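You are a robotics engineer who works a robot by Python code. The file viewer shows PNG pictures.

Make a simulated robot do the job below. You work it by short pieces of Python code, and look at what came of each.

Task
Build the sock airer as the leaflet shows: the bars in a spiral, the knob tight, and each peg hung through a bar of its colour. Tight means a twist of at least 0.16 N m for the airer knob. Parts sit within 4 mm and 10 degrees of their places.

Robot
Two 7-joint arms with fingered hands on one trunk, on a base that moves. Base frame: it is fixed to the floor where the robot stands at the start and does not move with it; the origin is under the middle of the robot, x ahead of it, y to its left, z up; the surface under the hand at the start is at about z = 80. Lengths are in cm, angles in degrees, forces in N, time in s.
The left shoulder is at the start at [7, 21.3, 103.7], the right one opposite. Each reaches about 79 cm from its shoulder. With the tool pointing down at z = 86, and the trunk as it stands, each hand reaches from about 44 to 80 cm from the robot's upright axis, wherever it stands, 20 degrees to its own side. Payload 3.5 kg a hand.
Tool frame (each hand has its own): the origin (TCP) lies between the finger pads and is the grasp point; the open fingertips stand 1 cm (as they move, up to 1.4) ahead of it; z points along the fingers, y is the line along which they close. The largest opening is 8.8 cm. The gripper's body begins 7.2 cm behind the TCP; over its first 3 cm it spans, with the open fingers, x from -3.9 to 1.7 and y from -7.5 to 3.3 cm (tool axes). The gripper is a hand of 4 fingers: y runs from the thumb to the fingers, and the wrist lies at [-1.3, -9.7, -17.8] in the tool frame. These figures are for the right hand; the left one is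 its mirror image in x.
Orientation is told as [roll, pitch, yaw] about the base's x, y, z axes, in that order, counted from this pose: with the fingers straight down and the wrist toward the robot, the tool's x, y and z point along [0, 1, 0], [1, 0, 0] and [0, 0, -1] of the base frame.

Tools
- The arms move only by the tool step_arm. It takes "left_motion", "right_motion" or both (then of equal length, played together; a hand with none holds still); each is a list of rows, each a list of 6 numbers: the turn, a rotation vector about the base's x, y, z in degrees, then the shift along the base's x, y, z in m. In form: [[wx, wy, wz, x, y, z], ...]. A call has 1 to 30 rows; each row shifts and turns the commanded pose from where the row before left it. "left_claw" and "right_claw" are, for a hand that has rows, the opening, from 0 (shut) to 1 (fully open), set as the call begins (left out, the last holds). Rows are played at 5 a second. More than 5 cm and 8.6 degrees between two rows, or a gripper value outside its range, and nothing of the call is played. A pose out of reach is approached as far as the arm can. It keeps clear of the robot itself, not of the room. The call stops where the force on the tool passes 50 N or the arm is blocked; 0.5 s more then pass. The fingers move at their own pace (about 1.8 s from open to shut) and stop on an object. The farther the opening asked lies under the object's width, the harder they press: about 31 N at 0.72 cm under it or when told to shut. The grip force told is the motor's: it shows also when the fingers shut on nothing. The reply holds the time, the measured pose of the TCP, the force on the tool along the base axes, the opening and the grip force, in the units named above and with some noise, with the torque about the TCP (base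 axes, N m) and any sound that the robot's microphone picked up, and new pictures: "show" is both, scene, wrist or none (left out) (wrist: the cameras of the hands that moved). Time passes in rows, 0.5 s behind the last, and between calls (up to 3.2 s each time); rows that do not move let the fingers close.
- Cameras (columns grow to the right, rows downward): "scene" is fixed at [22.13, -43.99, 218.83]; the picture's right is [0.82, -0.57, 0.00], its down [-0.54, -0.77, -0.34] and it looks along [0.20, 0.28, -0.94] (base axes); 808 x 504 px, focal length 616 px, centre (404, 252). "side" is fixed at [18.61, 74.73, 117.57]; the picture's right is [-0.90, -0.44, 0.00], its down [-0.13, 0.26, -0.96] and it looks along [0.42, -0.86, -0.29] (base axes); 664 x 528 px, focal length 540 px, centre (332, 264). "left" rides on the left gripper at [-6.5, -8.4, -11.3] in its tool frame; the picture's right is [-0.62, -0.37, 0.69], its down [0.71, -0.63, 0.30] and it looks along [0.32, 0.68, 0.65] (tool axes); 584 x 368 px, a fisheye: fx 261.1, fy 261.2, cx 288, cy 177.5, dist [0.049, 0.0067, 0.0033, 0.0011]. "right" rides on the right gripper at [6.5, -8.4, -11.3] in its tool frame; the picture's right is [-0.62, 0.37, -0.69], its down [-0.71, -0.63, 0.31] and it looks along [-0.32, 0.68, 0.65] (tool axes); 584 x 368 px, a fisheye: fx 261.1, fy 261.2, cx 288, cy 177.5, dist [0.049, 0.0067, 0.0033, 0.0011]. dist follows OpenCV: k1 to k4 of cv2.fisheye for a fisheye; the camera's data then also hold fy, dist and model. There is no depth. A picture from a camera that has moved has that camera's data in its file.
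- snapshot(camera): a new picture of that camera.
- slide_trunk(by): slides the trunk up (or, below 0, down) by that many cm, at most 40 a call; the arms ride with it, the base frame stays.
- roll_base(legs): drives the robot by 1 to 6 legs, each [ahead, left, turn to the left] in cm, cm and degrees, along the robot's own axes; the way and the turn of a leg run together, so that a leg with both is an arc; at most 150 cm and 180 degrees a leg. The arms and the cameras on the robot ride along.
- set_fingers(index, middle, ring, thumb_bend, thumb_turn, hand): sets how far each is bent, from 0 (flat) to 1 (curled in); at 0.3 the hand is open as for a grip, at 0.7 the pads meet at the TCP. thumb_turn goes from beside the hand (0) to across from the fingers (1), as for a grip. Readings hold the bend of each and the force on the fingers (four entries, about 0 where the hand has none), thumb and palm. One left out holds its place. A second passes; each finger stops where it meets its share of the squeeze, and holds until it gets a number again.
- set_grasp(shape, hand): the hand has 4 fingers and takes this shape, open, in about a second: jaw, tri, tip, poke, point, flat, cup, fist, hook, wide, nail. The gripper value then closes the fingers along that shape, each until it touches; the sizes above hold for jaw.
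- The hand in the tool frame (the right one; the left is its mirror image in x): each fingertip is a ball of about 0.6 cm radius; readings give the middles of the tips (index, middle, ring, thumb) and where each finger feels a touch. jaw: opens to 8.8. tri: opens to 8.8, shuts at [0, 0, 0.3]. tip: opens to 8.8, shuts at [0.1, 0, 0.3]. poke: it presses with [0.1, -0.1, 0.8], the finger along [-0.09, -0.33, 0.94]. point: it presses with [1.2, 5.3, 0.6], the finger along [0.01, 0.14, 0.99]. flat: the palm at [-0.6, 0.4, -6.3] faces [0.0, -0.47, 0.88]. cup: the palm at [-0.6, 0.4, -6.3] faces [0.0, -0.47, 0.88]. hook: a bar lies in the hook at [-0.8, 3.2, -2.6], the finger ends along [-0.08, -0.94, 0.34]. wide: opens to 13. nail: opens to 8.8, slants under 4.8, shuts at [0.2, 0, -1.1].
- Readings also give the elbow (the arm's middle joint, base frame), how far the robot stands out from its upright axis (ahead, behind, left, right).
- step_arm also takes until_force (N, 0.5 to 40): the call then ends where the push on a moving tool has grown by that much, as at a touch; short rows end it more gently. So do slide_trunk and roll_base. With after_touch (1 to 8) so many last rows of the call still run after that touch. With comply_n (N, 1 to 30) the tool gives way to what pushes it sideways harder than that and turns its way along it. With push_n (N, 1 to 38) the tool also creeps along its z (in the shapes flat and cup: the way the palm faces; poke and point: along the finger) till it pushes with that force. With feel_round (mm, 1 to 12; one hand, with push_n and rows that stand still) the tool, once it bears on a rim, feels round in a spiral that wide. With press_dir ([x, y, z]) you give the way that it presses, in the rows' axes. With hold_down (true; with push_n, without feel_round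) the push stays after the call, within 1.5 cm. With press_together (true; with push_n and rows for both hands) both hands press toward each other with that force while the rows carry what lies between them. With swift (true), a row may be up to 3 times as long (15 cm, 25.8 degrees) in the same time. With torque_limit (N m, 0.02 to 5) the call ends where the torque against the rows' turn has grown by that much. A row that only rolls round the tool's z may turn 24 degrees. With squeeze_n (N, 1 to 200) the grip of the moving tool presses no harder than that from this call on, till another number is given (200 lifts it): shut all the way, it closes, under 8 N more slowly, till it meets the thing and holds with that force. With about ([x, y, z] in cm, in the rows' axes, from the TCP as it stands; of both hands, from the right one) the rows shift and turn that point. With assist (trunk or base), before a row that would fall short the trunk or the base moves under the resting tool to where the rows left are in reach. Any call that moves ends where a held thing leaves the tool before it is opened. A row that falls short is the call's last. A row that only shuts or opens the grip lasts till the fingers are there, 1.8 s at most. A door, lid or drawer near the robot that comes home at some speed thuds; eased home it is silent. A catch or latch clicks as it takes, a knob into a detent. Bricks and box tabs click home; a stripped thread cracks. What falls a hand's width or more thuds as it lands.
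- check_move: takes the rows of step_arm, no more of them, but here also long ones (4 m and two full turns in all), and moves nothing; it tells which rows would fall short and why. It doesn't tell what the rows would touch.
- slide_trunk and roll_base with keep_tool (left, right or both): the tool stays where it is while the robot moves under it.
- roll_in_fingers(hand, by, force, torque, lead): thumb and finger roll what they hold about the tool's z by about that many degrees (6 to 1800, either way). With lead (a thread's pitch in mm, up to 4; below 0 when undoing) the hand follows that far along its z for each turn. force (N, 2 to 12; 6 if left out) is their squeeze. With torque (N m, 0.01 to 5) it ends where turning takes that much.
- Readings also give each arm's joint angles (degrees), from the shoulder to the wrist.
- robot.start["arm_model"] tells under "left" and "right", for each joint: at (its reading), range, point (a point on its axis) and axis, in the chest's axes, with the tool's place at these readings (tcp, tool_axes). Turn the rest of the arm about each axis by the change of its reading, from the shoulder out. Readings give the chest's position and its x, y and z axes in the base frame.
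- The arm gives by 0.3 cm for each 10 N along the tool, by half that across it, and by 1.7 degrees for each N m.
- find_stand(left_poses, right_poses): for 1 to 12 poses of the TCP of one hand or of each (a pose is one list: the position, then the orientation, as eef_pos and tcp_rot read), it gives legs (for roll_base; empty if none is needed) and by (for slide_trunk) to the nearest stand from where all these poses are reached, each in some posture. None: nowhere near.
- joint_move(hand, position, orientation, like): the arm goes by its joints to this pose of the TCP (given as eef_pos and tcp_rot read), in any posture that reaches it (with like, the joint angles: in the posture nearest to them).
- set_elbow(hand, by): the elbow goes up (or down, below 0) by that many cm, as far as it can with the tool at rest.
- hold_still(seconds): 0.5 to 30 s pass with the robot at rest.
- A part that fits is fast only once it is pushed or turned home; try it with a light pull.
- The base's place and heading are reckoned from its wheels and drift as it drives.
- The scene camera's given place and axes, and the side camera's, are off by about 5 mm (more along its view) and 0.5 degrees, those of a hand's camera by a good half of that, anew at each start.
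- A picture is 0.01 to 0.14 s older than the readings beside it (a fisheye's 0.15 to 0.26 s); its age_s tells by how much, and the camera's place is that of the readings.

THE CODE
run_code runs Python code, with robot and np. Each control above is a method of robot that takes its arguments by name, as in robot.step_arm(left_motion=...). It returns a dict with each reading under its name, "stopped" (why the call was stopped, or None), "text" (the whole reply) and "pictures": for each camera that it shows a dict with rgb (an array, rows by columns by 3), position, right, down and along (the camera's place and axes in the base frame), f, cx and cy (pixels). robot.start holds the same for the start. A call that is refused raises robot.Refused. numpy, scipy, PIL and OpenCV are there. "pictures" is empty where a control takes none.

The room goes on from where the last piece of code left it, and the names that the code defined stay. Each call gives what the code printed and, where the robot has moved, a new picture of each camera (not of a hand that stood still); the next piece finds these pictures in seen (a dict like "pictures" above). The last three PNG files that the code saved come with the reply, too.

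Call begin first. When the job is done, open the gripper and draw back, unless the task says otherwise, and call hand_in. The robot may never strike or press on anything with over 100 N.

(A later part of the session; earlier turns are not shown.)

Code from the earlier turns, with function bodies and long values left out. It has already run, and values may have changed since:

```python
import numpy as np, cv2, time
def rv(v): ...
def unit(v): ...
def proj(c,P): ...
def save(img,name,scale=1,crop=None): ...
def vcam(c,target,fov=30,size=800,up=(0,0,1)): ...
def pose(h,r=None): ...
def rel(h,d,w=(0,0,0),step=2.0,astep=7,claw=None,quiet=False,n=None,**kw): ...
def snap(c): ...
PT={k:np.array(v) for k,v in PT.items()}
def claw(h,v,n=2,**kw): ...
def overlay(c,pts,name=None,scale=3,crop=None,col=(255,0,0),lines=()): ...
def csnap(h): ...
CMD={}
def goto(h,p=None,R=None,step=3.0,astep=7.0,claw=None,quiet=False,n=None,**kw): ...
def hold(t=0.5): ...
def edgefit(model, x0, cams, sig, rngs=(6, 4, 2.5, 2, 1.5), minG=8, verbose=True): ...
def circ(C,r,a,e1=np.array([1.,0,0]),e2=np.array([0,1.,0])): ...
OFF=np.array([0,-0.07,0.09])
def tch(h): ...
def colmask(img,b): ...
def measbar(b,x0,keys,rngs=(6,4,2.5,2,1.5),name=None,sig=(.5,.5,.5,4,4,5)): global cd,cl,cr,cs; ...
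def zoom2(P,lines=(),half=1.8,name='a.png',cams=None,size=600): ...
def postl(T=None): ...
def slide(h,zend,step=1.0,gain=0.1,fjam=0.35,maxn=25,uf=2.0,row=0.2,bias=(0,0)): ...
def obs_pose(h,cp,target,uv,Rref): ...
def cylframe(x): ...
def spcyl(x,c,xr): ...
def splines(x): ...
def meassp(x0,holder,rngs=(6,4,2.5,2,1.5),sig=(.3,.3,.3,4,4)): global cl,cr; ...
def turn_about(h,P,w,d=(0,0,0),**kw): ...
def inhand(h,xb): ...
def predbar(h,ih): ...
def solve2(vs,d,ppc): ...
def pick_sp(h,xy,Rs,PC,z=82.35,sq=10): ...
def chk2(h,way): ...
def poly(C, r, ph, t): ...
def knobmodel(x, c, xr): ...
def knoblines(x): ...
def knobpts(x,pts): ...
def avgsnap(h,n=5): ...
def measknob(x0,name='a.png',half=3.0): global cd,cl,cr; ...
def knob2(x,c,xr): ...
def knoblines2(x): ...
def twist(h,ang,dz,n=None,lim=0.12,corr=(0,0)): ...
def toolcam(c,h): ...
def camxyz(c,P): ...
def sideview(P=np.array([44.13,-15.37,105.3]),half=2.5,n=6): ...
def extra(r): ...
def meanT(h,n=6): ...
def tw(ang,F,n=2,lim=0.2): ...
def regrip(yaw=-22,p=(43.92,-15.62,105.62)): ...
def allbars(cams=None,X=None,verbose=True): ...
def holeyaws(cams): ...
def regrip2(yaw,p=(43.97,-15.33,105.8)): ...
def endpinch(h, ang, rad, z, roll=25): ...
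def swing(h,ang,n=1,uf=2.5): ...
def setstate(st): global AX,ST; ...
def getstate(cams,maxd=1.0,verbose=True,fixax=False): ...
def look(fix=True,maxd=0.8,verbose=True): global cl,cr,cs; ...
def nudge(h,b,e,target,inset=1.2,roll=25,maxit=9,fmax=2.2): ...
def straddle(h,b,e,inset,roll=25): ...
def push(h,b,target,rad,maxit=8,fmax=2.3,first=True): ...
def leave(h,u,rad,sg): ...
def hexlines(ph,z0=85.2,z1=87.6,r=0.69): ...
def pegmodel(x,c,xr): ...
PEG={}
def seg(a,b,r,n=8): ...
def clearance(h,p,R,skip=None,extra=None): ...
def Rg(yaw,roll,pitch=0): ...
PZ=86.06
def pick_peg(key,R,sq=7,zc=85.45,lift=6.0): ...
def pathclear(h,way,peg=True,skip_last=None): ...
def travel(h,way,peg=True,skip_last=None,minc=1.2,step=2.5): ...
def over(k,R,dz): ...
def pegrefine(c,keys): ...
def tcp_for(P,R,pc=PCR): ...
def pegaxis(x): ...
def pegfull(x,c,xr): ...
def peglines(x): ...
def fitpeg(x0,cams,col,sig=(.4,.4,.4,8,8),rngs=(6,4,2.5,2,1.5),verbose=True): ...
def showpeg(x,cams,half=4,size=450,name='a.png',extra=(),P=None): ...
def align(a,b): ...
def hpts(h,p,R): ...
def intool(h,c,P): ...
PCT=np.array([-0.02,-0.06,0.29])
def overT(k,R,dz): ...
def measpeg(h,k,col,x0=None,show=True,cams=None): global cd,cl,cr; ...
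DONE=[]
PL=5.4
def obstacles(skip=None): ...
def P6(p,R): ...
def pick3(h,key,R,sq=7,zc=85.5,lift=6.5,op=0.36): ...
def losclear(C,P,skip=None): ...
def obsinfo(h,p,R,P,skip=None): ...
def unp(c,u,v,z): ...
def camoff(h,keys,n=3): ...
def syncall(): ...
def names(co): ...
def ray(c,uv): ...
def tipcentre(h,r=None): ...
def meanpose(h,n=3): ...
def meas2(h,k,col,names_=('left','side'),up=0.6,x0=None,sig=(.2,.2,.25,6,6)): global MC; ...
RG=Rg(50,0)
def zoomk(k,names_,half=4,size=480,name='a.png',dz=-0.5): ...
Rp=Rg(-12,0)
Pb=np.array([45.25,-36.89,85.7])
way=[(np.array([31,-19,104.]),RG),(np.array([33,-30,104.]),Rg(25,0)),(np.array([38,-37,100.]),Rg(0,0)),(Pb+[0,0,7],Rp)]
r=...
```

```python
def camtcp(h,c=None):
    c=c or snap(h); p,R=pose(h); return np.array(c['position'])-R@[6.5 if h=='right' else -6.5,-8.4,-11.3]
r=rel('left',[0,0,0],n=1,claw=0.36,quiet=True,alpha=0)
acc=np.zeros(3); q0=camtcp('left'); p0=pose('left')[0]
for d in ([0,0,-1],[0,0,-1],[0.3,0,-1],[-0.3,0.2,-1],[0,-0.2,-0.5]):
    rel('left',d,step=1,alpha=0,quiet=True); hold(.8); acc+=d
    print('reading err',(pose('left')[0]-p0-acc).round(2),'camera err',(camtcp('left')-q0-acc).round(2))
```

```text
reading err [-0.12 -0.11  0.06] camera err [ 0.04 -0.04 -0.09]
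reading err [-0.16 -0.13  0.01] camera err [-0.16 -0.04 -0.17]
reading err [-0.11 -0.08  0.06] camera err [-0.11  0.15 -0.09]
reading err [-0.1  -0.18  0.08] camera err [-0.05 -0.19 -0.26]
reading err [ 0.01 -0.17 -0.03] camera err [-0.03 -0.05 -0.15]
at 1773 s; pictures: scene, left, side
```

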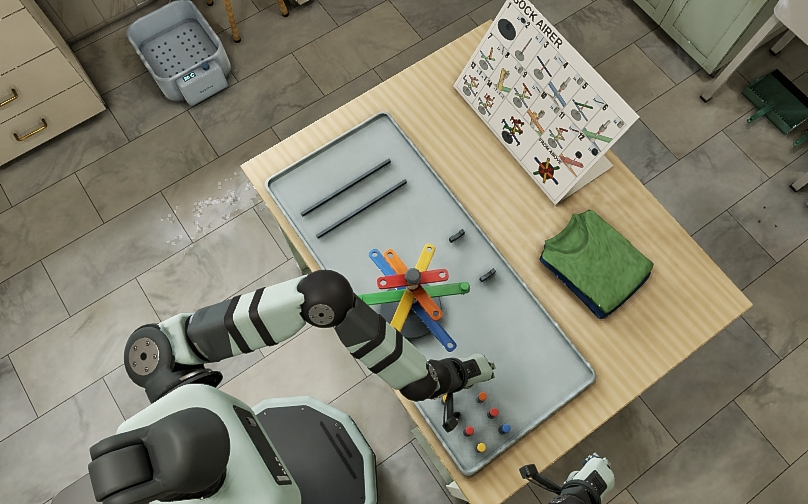

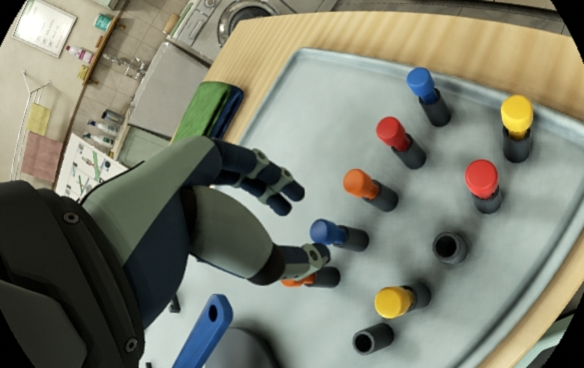

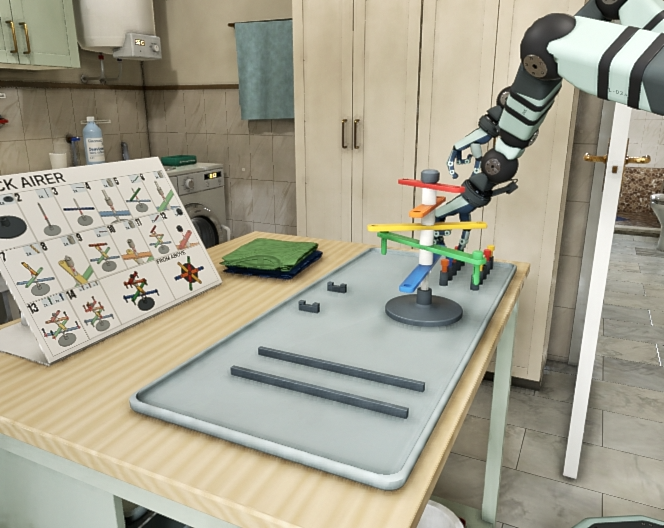

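```python
LEFTP={(0,0),(0,1),(0,2),(0,3),(0,4),(1,1),(1,3),(1,4)}
def cmdsnap(h,n=2):
    c=avgsnap(h,n); c['position']=np.array(c['position'])+CMD[h][0]-camtcp(h); return c
def pegloc(h,key):
    c=cmdsnap(h); H,W=c['rgb'].shape[:2]; ks=[]
    for k in LEFTP:
        uv=proj(c,np.r_[PEG[k][1][:2],PZ]); 
        if 15<uv[0]<W-15 and 15<uv[1]<H-15:
            u,v=np.round(uv).astype(int)
            if colmask(c['rgb'],PEG[k][0])[v-3:v+4,u-3:u+4].mean()>0.9: ks.append(k)
    def model(x,cc,xr):
        P=[];Q=[]
        for k in ks:
            y0=np.r_[PEG[k][1][:2],PZ,0.81,1.08]; y=y0.copy(); y[:3]+=x; a_,b_=pegmodel(y,cc,y0); P.append(a_);Q.append(b_)
        return np.vstack(P),np.vstack(Q)
    x,T=edgefit(model,np.zeros(3),[c],[.3,.3,.1],(5,3,2,1.5),verbose=False)
    c['position']=np.array(c['position'])-x
    y,T=edgefit(pegmodel,np.r_[PEG[key][1][:2],PZ,0.81,1.08],[c],[.1,.1,.004,.02,.05],(3,2,1.5),verbose=False)
    print('pegs used',len(ks),'hand is off by',(-x).round(2),'peg',y.round(2),'nominal',PEG[key][1][:2].round(2))
    return c,-x,y
def pick4(h,key,R,sq=7,zc=85.55,lift=6.5,op=0.36,approach=True):
    cc,x=PEG[key]
    Pg=np.array([x[0],x[1],zc])-OFF-R@PCT
    t=chk2(h,[(Pg+[0,0,7],R),(Pg,R)]); assert 'every' in t,t
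    pc=pathclear(h,[(Pg+[0,0,7],R),(Pg,R)],False); print('clear',pc); assert min(pc)>0.9
    if approach: goto(h,Pg+[0,0,7],R,claw=op,step=2.5,quiet=True)
    goto(h,Pg+[0,0,2.4],R,step=1.2,quiet=True,claw=op); hold(1)
    c,dh,y=pegloc(h,key)
    mv=np.r_[y[:2],zc]-(CMD[h][0]+OFF+dh+R@PCT); print('move',mv.round(2))
    a=np.linspace(0,2*np.pi,24); im0=overlay(vcam(c,y[:3]-[0,0,1],24,400),[],None,1,lines=[circ(y[:3],y[3],a),circ(y[:3]-[0,0,y[4]],y[3],a)])
    assert np.linalg.norm(mv[:2])<0.5
    r=rel(h,mv,step=0.45,until_force=2.5,alpha=0,quiet=True)
    if r['stopped']: print('STOP',r['stopped']); save(im0,'a.png'); return False
    r=hold(.6); print('at',r[h+'_eef_pos'],camtcp(h).round(2),'want',Pg.round(2)); c0=csnap(h)
    r=claw(h,0.0,n=2,squeeze_n=sq,alpha=0); tch(h); print('gap',r[h+'_finger_gap'],tipcentre(h).round(2)); c1=csnap(h)
    ff=r[h+'_finger forces']; ok=min(ff[0],ff[1])>1.0 and ff[4]>2.5 and r[h+'_finger_gap']>0.6
    if ok:
        r=rel(h,[0,0,4.0],step=0.6,until_force=3.5,alpha=0,quiet=True)
        if r['stopped']: print('STOP',r['stopped']); ok=False
        else: r=rel(h,[0,0,lift-4.0],step=1.3,quiet=True)
    tch(h); print('gap',r[h+'_finger_gap']); c2=csnap(h)
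    if ok: LEFTP.discard(key)
    sl=(slice(180,320),slice(200,340)) if h=='right' else (slice(170,310),slice(240,380))
    save(np.hstack([im0]+[cv2.resize(c['rgb'][sl],(400,400),interpolation=cv2.INTER_CUBIC) for c in (c0,c1,c2)]),'b.png'); return ok
ok=pick4('left',(0,1),Rp,approach=False); print(ok)
```

```text
clear [4.4, 3.5]
pegs used 6 hand is off by [-0.03 -0.08 -0.02] peg [ 45.26 -36.86  86.06   0.8    1.09] nominal [ 45.25 -36.89]
move [ 0.04  0.12 -2.38]
at [45.34, -36.79, 85.56] [ 45.26 -36.73  85.51] want [ 45.31 -36.82  85.75]
  ff [2.9, 3.1, 0.0, 0.0, 6.2, 0.0] tips [[-0.78, 0.94, 0.32], [0.77, 0.9, 0.26], [2.08, -0.58, -5.1], [0.03, -1.28, 0.15]] touch [[-0.5, 0.72, 0.37], [0.5, 0.71, 0.25], None, [0.08, -0.83, 0.15]] meanF [0.17, -0.1, 0.14] T [0.01, -0.01, 0.01]
gap 1.05 [-0.03 -0.04  0.24]
  ff [3.0, 3.2, 0.0, 0.0, 5.9, 0.1] tips [[-0.78, 0.94, 0.32], [0.71, 0.97, 0.22], [2.22, -0.44, -5.5], [0.03, -1.28, 0.15]] touch [[-0.52, 0.65, 0.31], [0.49, 0.66, 0.25], None, [0.11, -0.91, 0.21]] meanF None T [0.03, 0.01, -0.01]
gap 1.03
True
at 1782 s; pictures: scene, left, side, b.png
```

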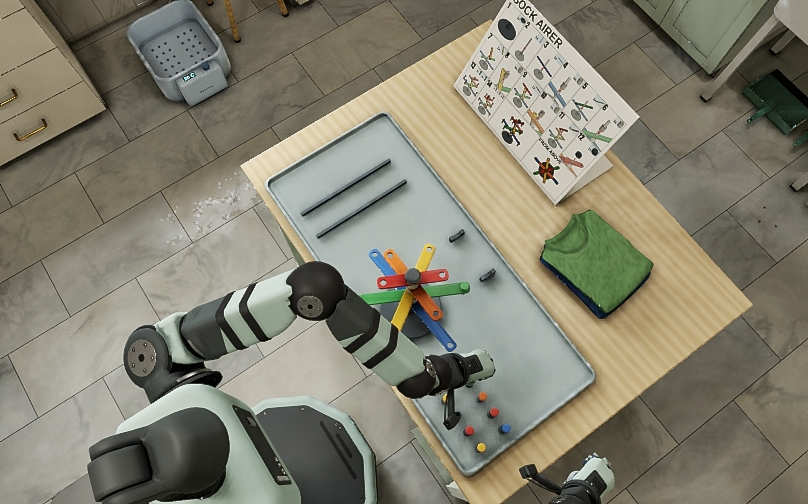

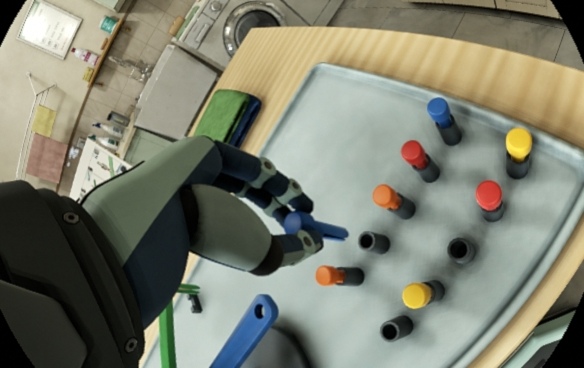

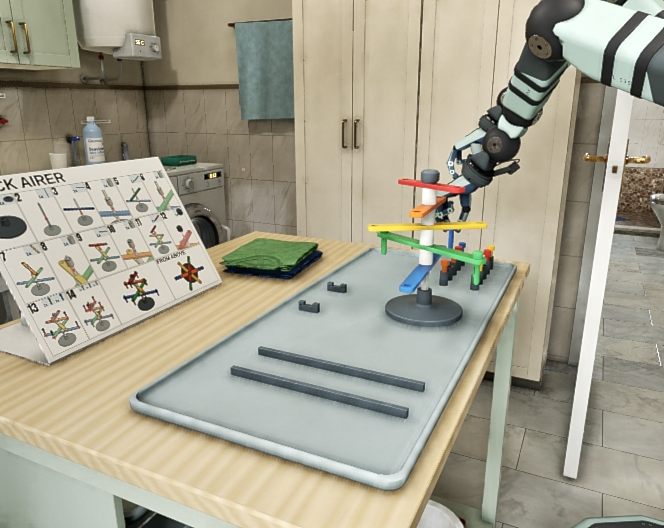

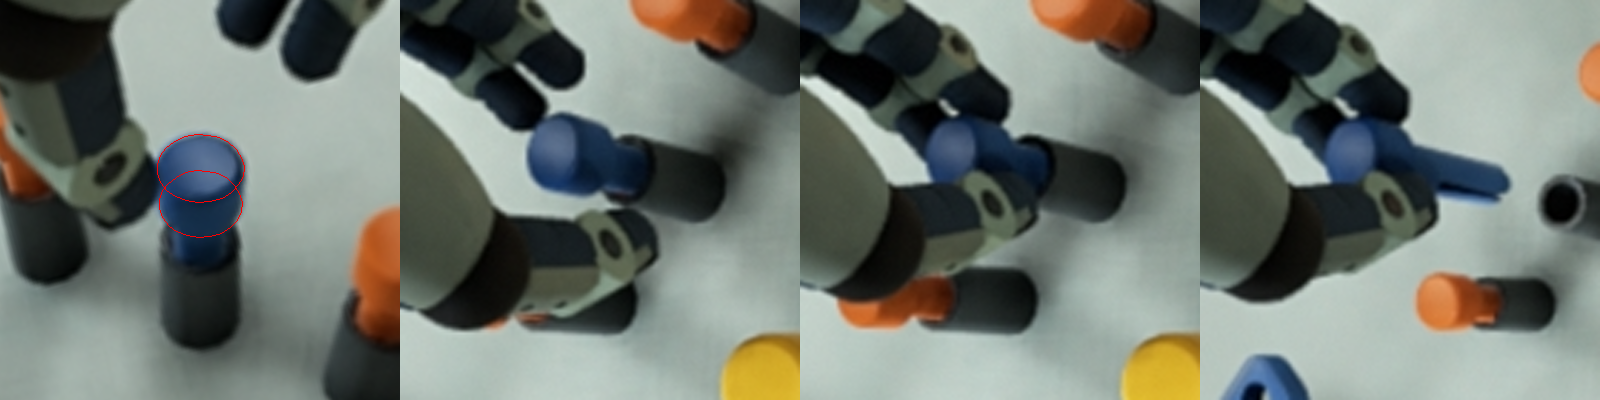

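```python
RB=Rg(-8,0); tc=np.array([-0.03,-0.04,0.24])
hov=PT['B0']+[0,0,5.9]-OFF-RB@tc
travel('left',[(np.array([46.5,-35,112.]),Rg(-20,0)),(np.array([50,-18,114.5]),Rg(-25,0)),(np.array([48,4,114.]),RB),(np.array([44.2,0.5,98.]),RB),(hov,RB)],peg=True,skip_last='b',minc=0.9,step=4)
hold(.8); tch('left')
x=meas2('left','B0','b',up=0.67)
```

```text
clear [6.1, 4.5, 4.3, 3.3, 2.9] every row is in reach
  ff [2.9, 4.1, 0.1, 0.1, 5.9, 0.1] tips [[-0.78, 0.78, 0.25], [0.79, 0.96, 0.3], [2.23, -0.33, -5.51], [-0.04, -1.25, 0.17]] touch [[-0.46, 0.61, 0.26], [0.57, 0.67, 0.31], None, [0.1, -0.89, 0.19]] meanF [-0.47, -0.2, -0.17] T [-0.01, 0.0, 0.05]
guess [43.55 -2.52 96.53  0.    0.  ] tc [ 0.11 -0.05  0.24]
peg top [43.75 -2.65 96.57] axis [ 0.062 -0.001  0.998] tip [43.41 -2.65 91.18] [(28, 0.25), (33, 0.31)]
  hole left [ 0.02 -0.01  0.  ]
  tip-hole [-0.11  0.01  1.21] tilt [ 3.6 -0. ]
at 1791 s; pictures: scene, left, side, a.png
```

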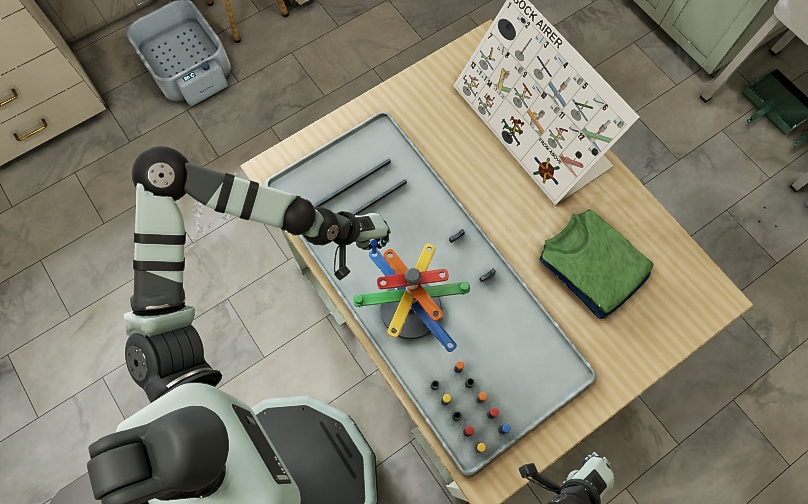

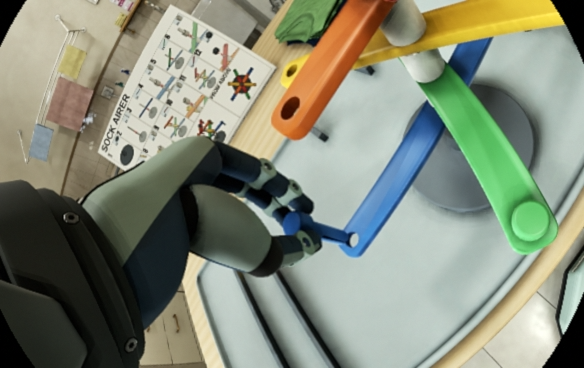

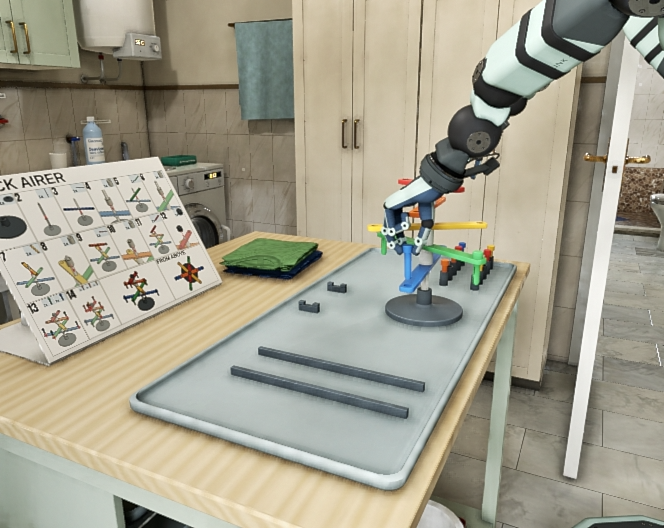

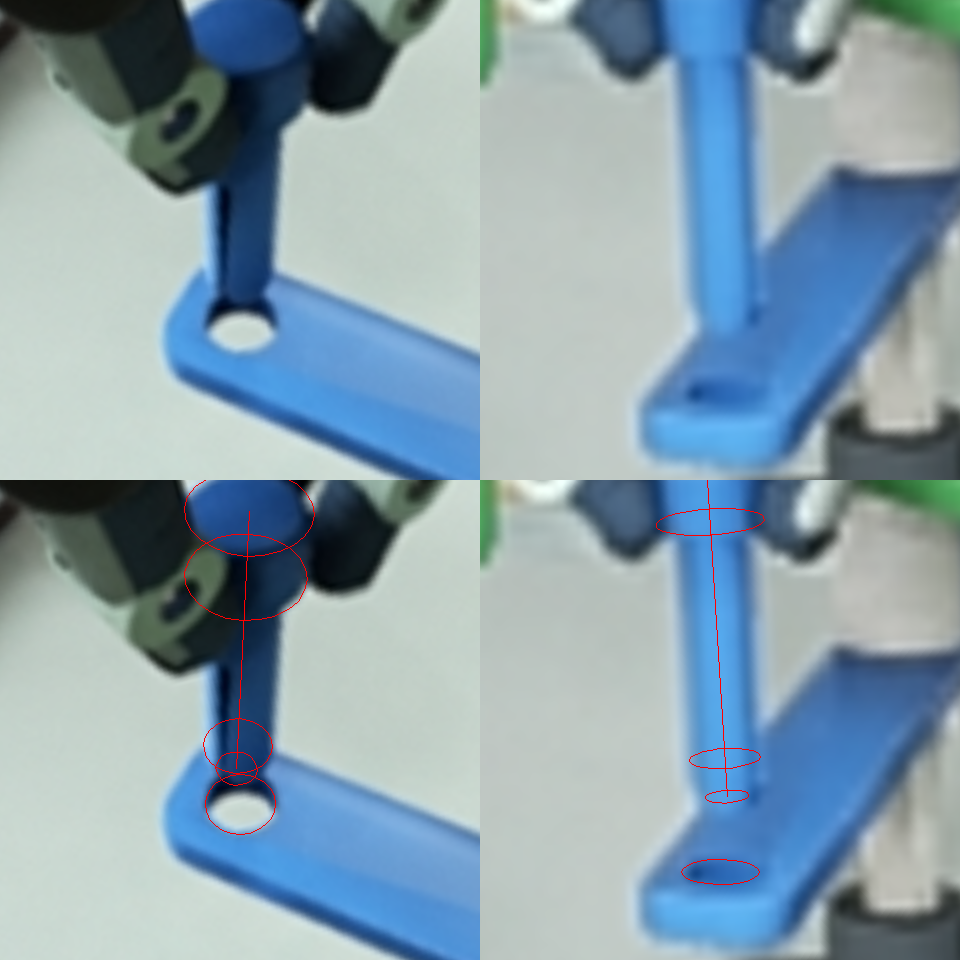

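```python
def feed(h,x,k,corr,depth=2.6,w=0.5):
    A=pegaxis(x); tip=x[:3]-PL*A; hgt=tip[2]-PT[k][2]
    d1=np.r_[corr,-(hgt-0.4)]
    r=rel(h,d1,step=0.45,until_force=2,alpha=0,quiet=True)
    if r['stopped']: print('STOP1',r['stopped']); return None
    B=unit(np.r_[A[:2]*w,1]); d2=-(0.4+depth)*B
    r=rel(h,d2,step=0.22,until_force=2,alpha=0); tch(h)
    x0=x.copy(); x0[:3]+=d1+d2
    return None if r['stopped'] else x0
x0=feed('left',x,'B0',[0.04,0])
hold(.5)
x=meas2('left','B0','b',x0=x0,sig=(.15,.15,.2,3,3))
```

```text
left pos [43.48, -2.59, 92.22] rot [0.2, 0.1, -8.3] F [-0.3, -0.3, -0.2] T [0.03, -0.02, -0.02] gap 1.07 gf 6.5 stop: None
  ff [4.5, 5.1, 0.1, 0.0, 6.3, 0.0] tips [[-0.69, 0.76, 0.26], [0.74, 0.88, 0.28], [2.23, -0.33, -5.51], [0.09, -1.37, 0.18]] touch [[-0.4, 0.56, 0.27], [0.48, 0.61, 0.32], None, [0.06, -0.88, 0.18]] meanF None T [0.03, -0.02, -0.02]
no landmarks
guess [43.69 -2.65 92.76  3.57 -0.04] tc [ 0.11 -0.16  0.24]
peg top [43.73 -2.71 92.77] axis [ 0.075 -0.065  0.995] tip [43.33 -2.35 87.4 ] [(20, 0.62), (32, 0.33)]
  hole left None
  tip-hole [-0.19  0.3  -2.57] tilt [ 4.3 -3.7]
at 1795 s; pictures: scene, left, side, a.png
```

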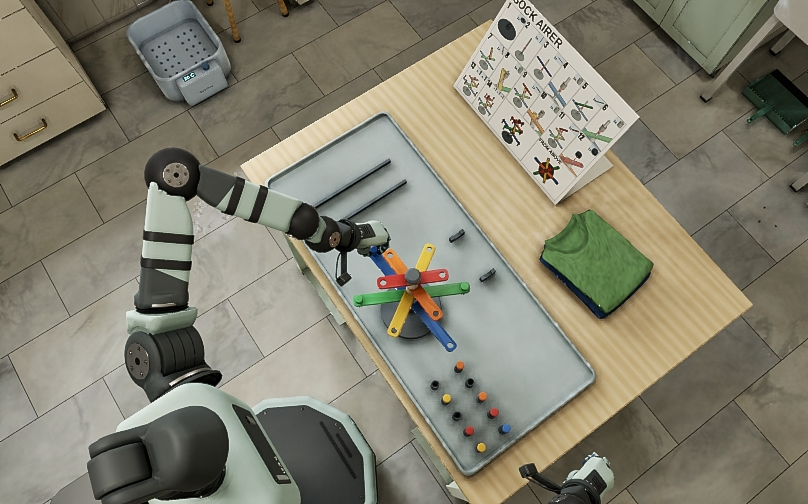

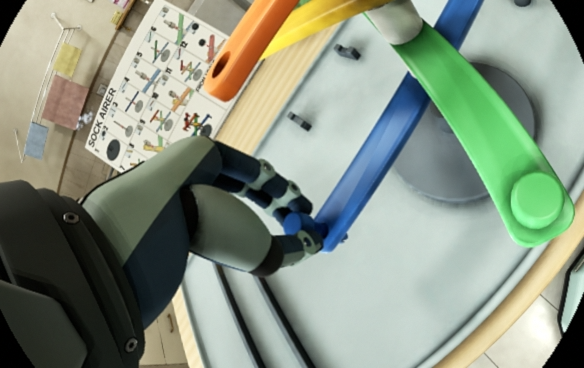

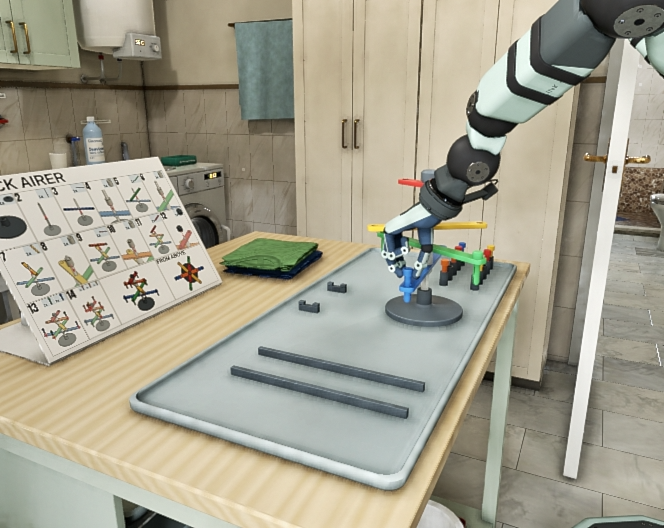

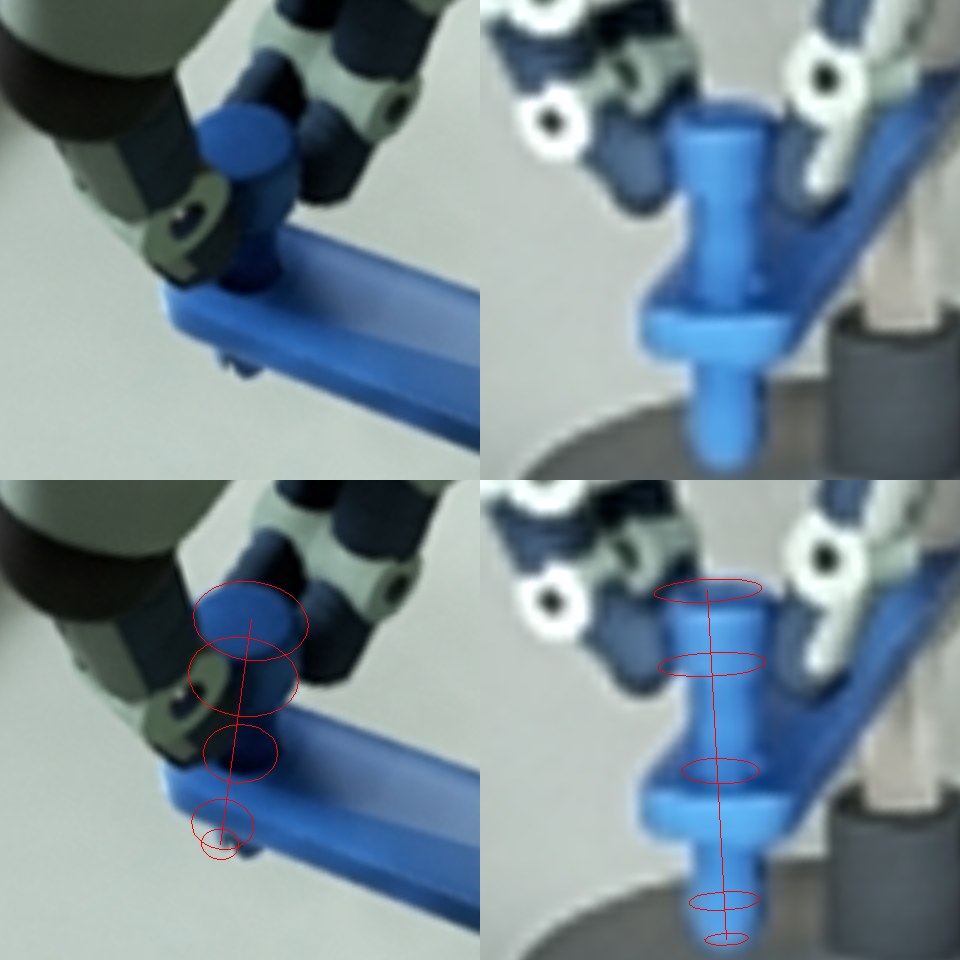

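```python
def release(h,k,down=0.9,up=2.5):
    r=rel(h,[0,0,-down],step=0.25,until_force=2,alpha=0,quiet=True)
    if r['stopped']: print('touch while lowering')
    claw(h,0.3,2); tch(h)
    r=rel(h,[0,0,up],step=0.6,until_force=3,alpha=0,quiet=True); assert not r['stopped'],r['stopped']
    if k not in DONE: DONE.append(k)
release('left','B0')
travel('left',[(np.array([44.2,1.5,98.]),RB)],peg=False,skip_last='b'); hold(1)
zoomk('B0',['left','side']); look()
```

```text
ff [0.1, 0.0, 0.0, 0.0, 0.0, 0.0] tips [[-0.84, 1.86, 0.33], [0.71, 1.91, 0.53], [2.13, -0.61, -4.75], [0.09, -2.02, 0.32]] touch None meanF [0.11, 0.19, -0.07] T [-0.01, 0.01, -0.01]
clear [1.9] every row is in reach
{'x': 44.4, 'y0': -15.69, 'b': 93.75, 'g': -27.54, 'y': 32.44, 'o': 92.06, 'r': -26.72} n {'b': 1, 'g': 0, 'y': 2, 'o': 2, 'r': 2} maxres 0.5
at 1802 s; pictures: scene, left, side, a.png
```

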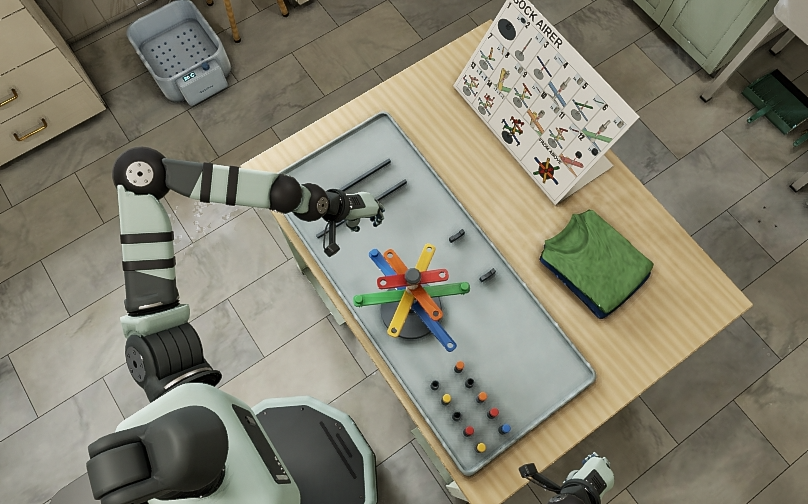

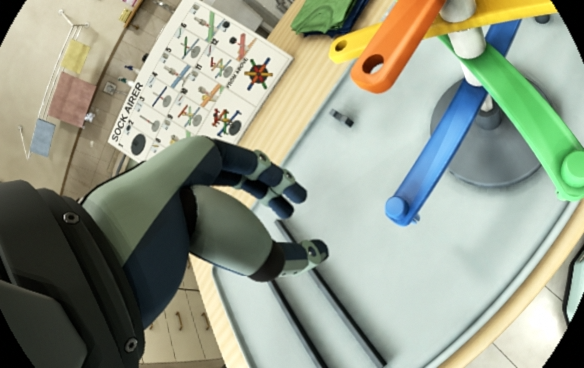

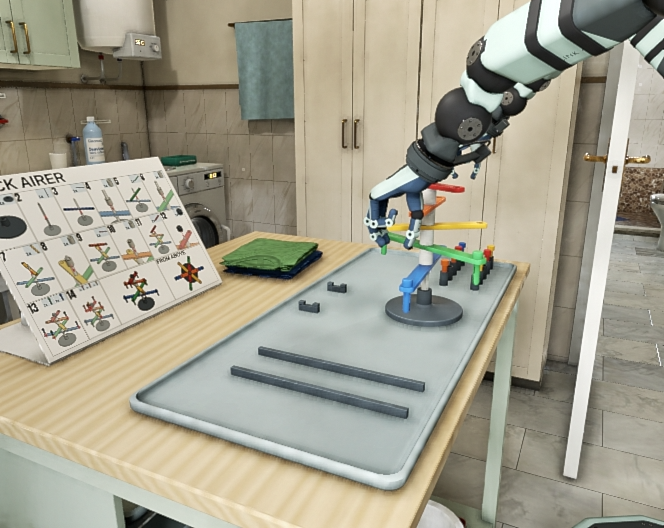

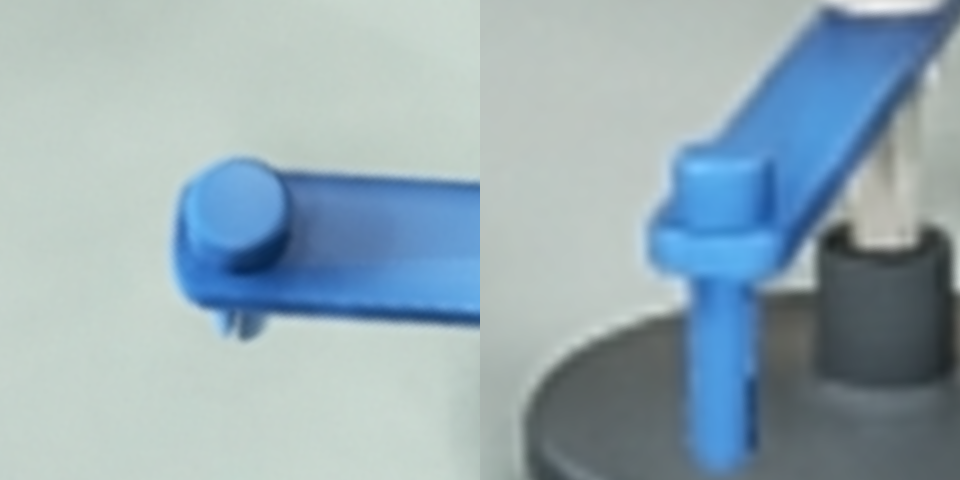

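```python
pre=[(np.array([48,4,114.]),RB),(np.array([58,-10,113.]),Rg(-60,10))]
for cand in [([63,-22,104],Rg(-80,25)),([62,-24,105],Rg(-85,15)),([60,-24,106],Rg(-80,15)),([58,-24,106],Rg(-90,10)),([62,-28,104],Rg(-80,20))]:
    p,R=np.array(cand[0],float),cand[1]
    print(cand[0],obsinfo('left',p,R,PT['B2']+[0,0,1],'b'),pathclear('left',pre+[(p,R)],False),chk2('left',pre+[(p,R)])[:90])
R2_=Rg(10,0)
w=[(np.array([45.3,-48.8,93.]),Rg(0,0)),(np.array([45.3,-48.8,85.7]),Rg(0,0)),(np.array([45.3,-48.8,93.]),Rg(0,0)),(np.array([45.5,-33,98.]),R2_),(overT('B2',R2_,6),R2_),(overT('B2',R2_,1),R2_)]
print(pathclear('right',w,True,'b'),chk2('right',w))
```

```text
[63, -22, 104] {'cam': [51.0, -15.6, 111.5], 'dist': np.float64(25.0), 'off': 59, 'dtool': [-0.64, 0.47, 0.61], 'clear': np.float64(4.4), 'los': np.float64(0.7)} [6.5, 11.7, 4.4] every row is in reach
[62, -24, 105] {'cam': [52.1, -16.4, 114.2], 'dist': np.float64(27.2), 'off': 52, 'dtool': [-0.5, 0.43, 0.75], 'clear': np.float64(7.4), 'los': np.float64(1.8)} [6.5, 11.7, 7.4] every row is in reach
[60, -24, 106] {'cam': [49.5, -17.3, 115.2], 'dist': np.float64(27.1), 'off': 50, 'dtool': [-0.45, 0.38, 0.81], 'clear': np.float64(7.0), 'los': np.float64(0.9)} [6.5, 11.7, 7.0] every row is in reach
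[58, -24, 106] {'cam': [49.6, -15.6, 116.0], 'dist': np.float64(28.6), 'off': 41, 'dtool': [-0.3, 0.46, 0.84], 'clear': np.float64(6.3), 'los': np.float64(0.9)} [6.5, 11.7, 6.2] every row is in reach
[62, -28, 104] {'cam': [50.7, -21.5, 112.4], 'dist': np.float64(23.3), 'off': 60, 'dtool': [-0.58, 0.26, 0.77], 'clear': np.float64(6.2), 'los': np.float64(2.1)} [6.5, 11.7, 6.2] every row is in reach
[17.1, 14.2, 14.2, 4.0, 0.8, 2.2] every row is in reach
at 1802 s; pictures: scene, side
```

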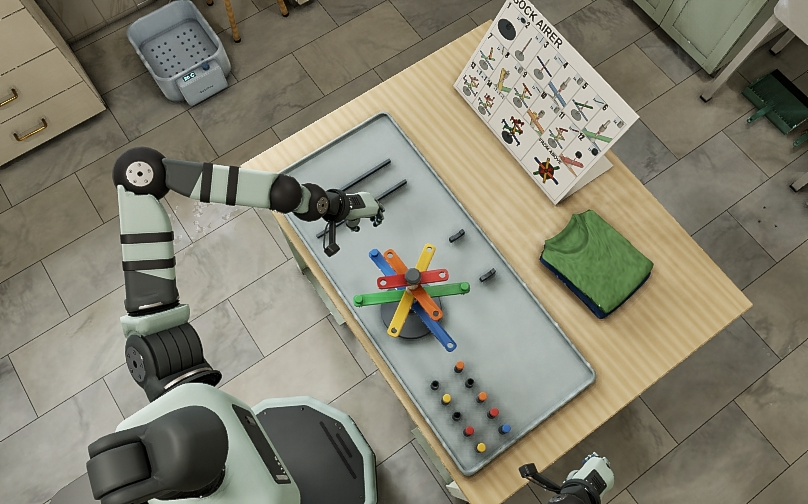

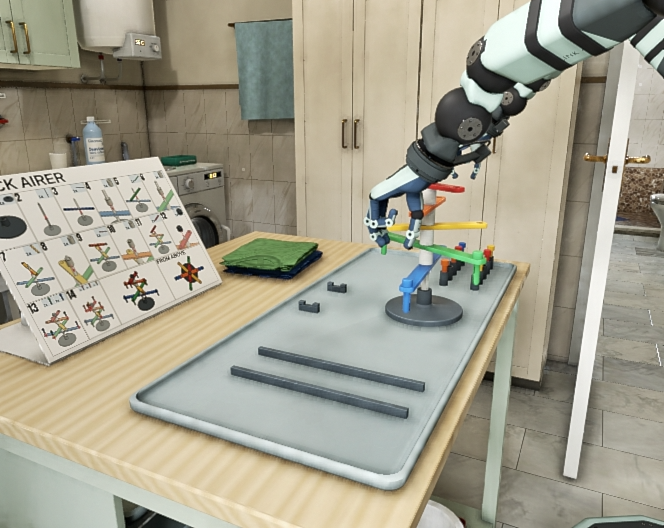

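```python
travel('left',pre+[(np.array([63,-24,104.]),Rg(-85,17))],peg=False,step=3.5)
ok=pick4('right',(0,4),Rg(0,0),zc=85.62); print(ok)
```

```text
clear [6.5, 11.7, 6.8] every row is in reach
clear [16.9, 14.2]
pegs used 7 hand is off by [-0.12 -0.2   0.18] peg [ 45.33 -48.78  86.06   0.8    1.08] nominal [ 45.32 -48.83]
move [ 0.11  0.26 -2.62]
at [45.45, -48.58, 85.84] [ 45.4  -48.69  85.81] want [ 45.38 -48.74  85.82]
  ff [1.4, 2.9, 0.0, 0.0, 3.2, 0.0] tips [[0.68, 0.65, 0.33], [-0.7, 0.99, 0.32], [-2.09, -0.61, -4.79], [-0.08, -1.55, 0.16]] touch [[0.43, 0.29, 0.33], [-0.51, 0.58, 0.3], None, [-0.08, -0.99, 0.23]] meanF [0.18, -0.02, 0.14] T [0.01, -0.01, 0.0]
gap 1.12 [-0.27 -0.25  0.27]
  ff [1.1, 3.3, 0.0, 0.0, 4.1, 0.0] tips [[0.8, 0.57, 0.41], [-0.82, 0.96, 0.37], [-2.07, -0.39, -5.36], [-0.06, -1.52, 0.3]] touch [[0.43, 0.32, 0.42], [-0.59, 0.64, 0.36], None, [-0.09, -1.11, 0.25]] meanF None T [0.0, -0.02, -0.02]
gap 0.79
True
at 1821 s; pictures: scene, right, left, side, b.png
```

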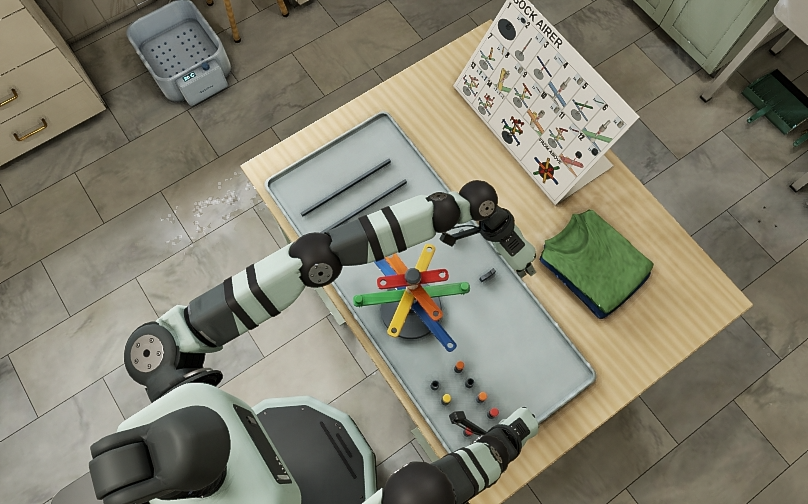

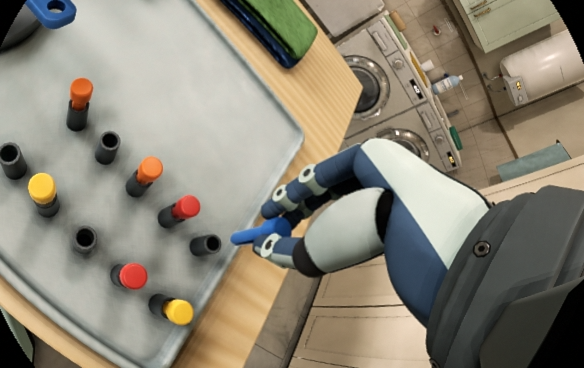

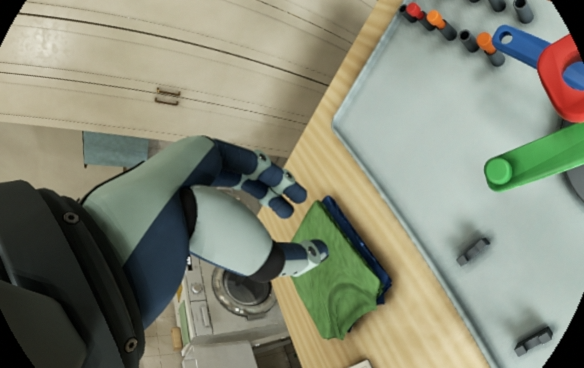

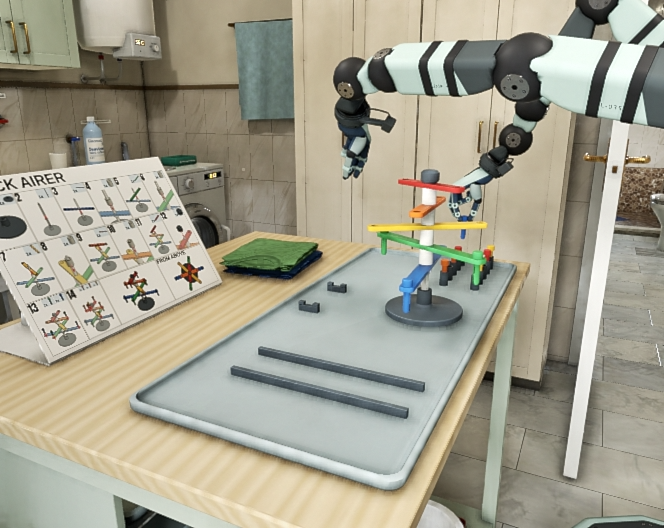

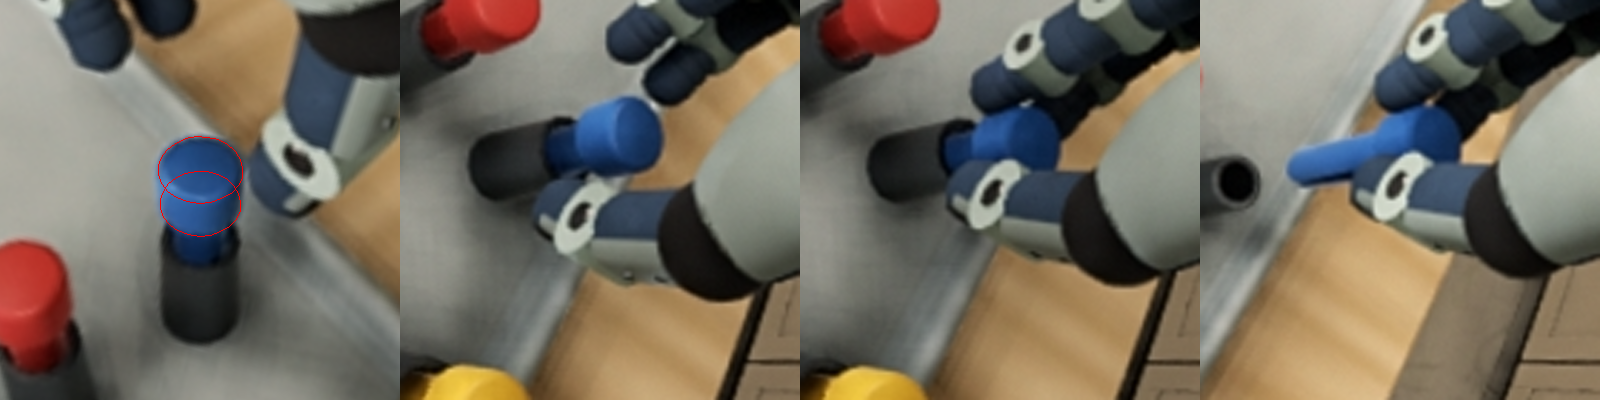

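```python
tc=tipcentre('right'); print(tc)
hov=PT['B2']+[0,0,6.1]-OFF-R2_@tc
travel('right',[(np.array([45.6,-33,97.5]),R2_),(hov,R2_)],peg=True,skip_last='b',minc=0.9,step=3.5)
hold(.8); tch('right')
x=meas2('right','B2','b',names_=('right','left'),up=0.45)
```

```text
[-0.247 -0.221  0.36 ]
clear [3.7, 3.0] every row is in reach
  ff [1.1, 3.3, 0.1, 0.1, 3.9, 0.1] tips [[0.8, 0.57, 0.41], [-0.82, 0.96, 0.37], [-2.07, -0.39, -5.36], [-0.06, -1.52, 0.3]] touch [[0.33, 0.33, 0.38], [-0.59, 0.62, 0.29], None, [-0.09, -1.06, 0.15]] meanF [-0.11, -0.27, -0.11] T [-0.04, 0.03, -0.02]
no landmarks
guess [ 45.25 -28.65  96.48   0.     0.  ] tc [-0.25 -0.22  0.36]
peg top [ 45.46 -28.97  96.42] axis [ 0.039 -0.033  0.999] tip [ 45.25 -28.79  91.03] [(18, 0.12), (12, 0.45)]
  hole right None  hole left None
  tip-hole [-0.   -0.13  1.06] tilt [ 2.2 -1.9]
at 1826 s; pictures: scene, right, side, a.png
```

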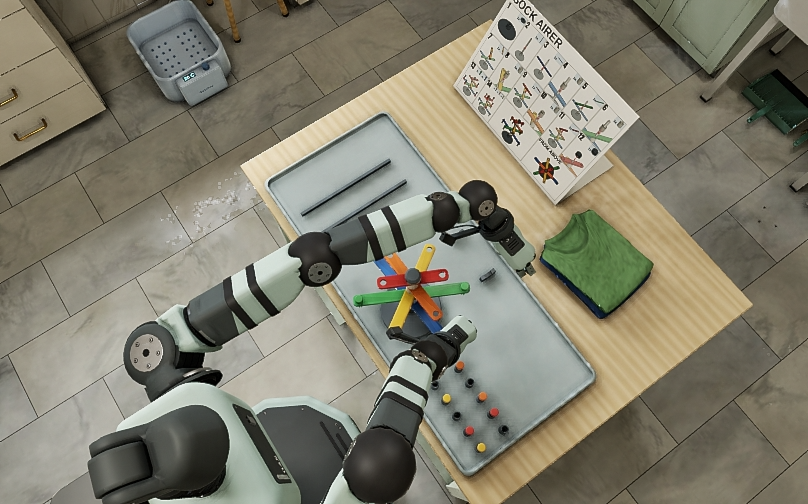

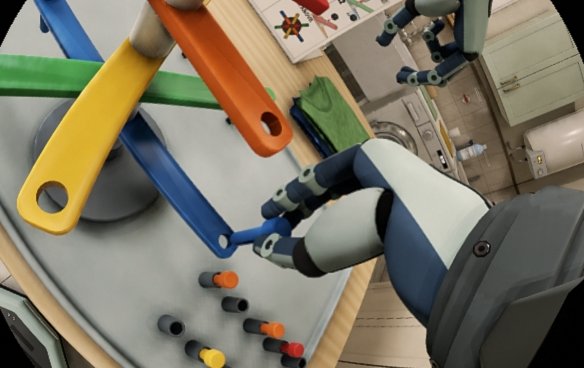

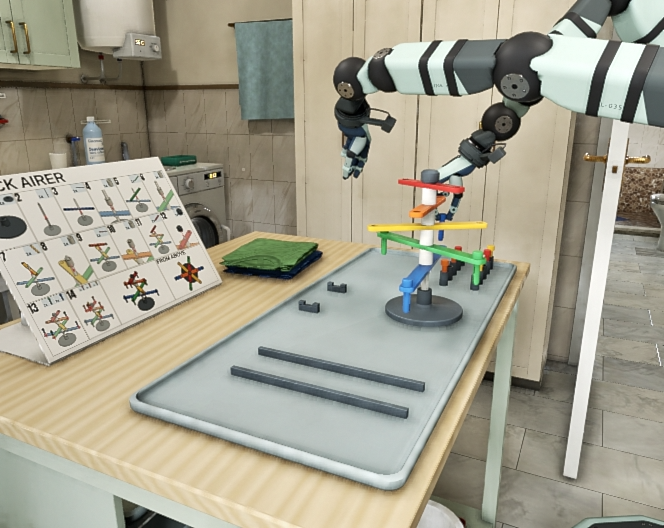

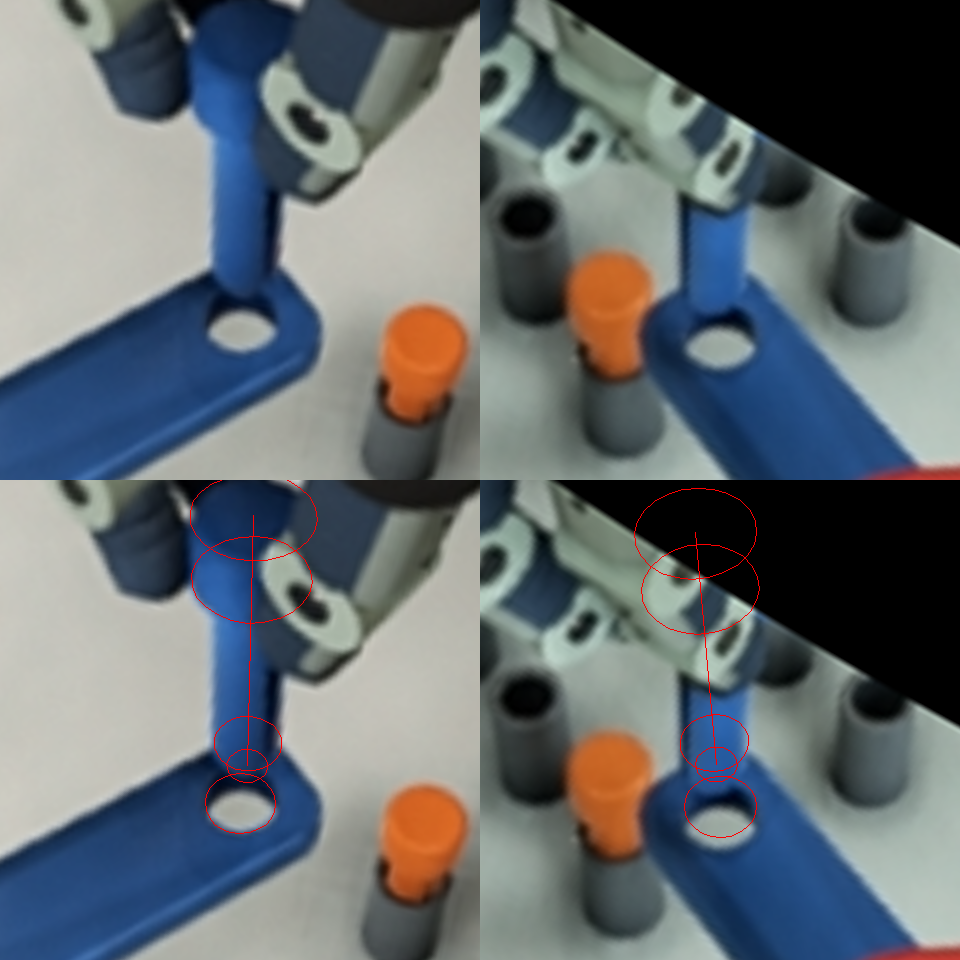

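```python
x0=feed('right',x,'B2',[0.02,0.08])
hold(.5); zoomk('B2',['right','left'],dz=0.5)
```

```text
right pos [45.2, -28.32, 92.79] rot [0.2, -0.2, 10.2] F [0.0, 0.7, -0.8] T [0.0, 0.01, 0.03] gap 0.95 gf 5.2 stop: None
  ff [0.9, 3.9, 0.0, 0.0, 4.5, 0.1] tips [[0.8, 0.57, 0.24], [-0.82, 0.96, 0.37], [-2.07, -0.39, -5.36], [-0.01, -1.55, 0.19]] touch [[0.32, 0.28, 0.23], [-0.62, 0.65, 0.25], None, [-0.18, -1.04, 0.22]] meanF None T [0.0, 0.01, 0.03]
at 1831 s; pictures: scene, right, side, a.png
```

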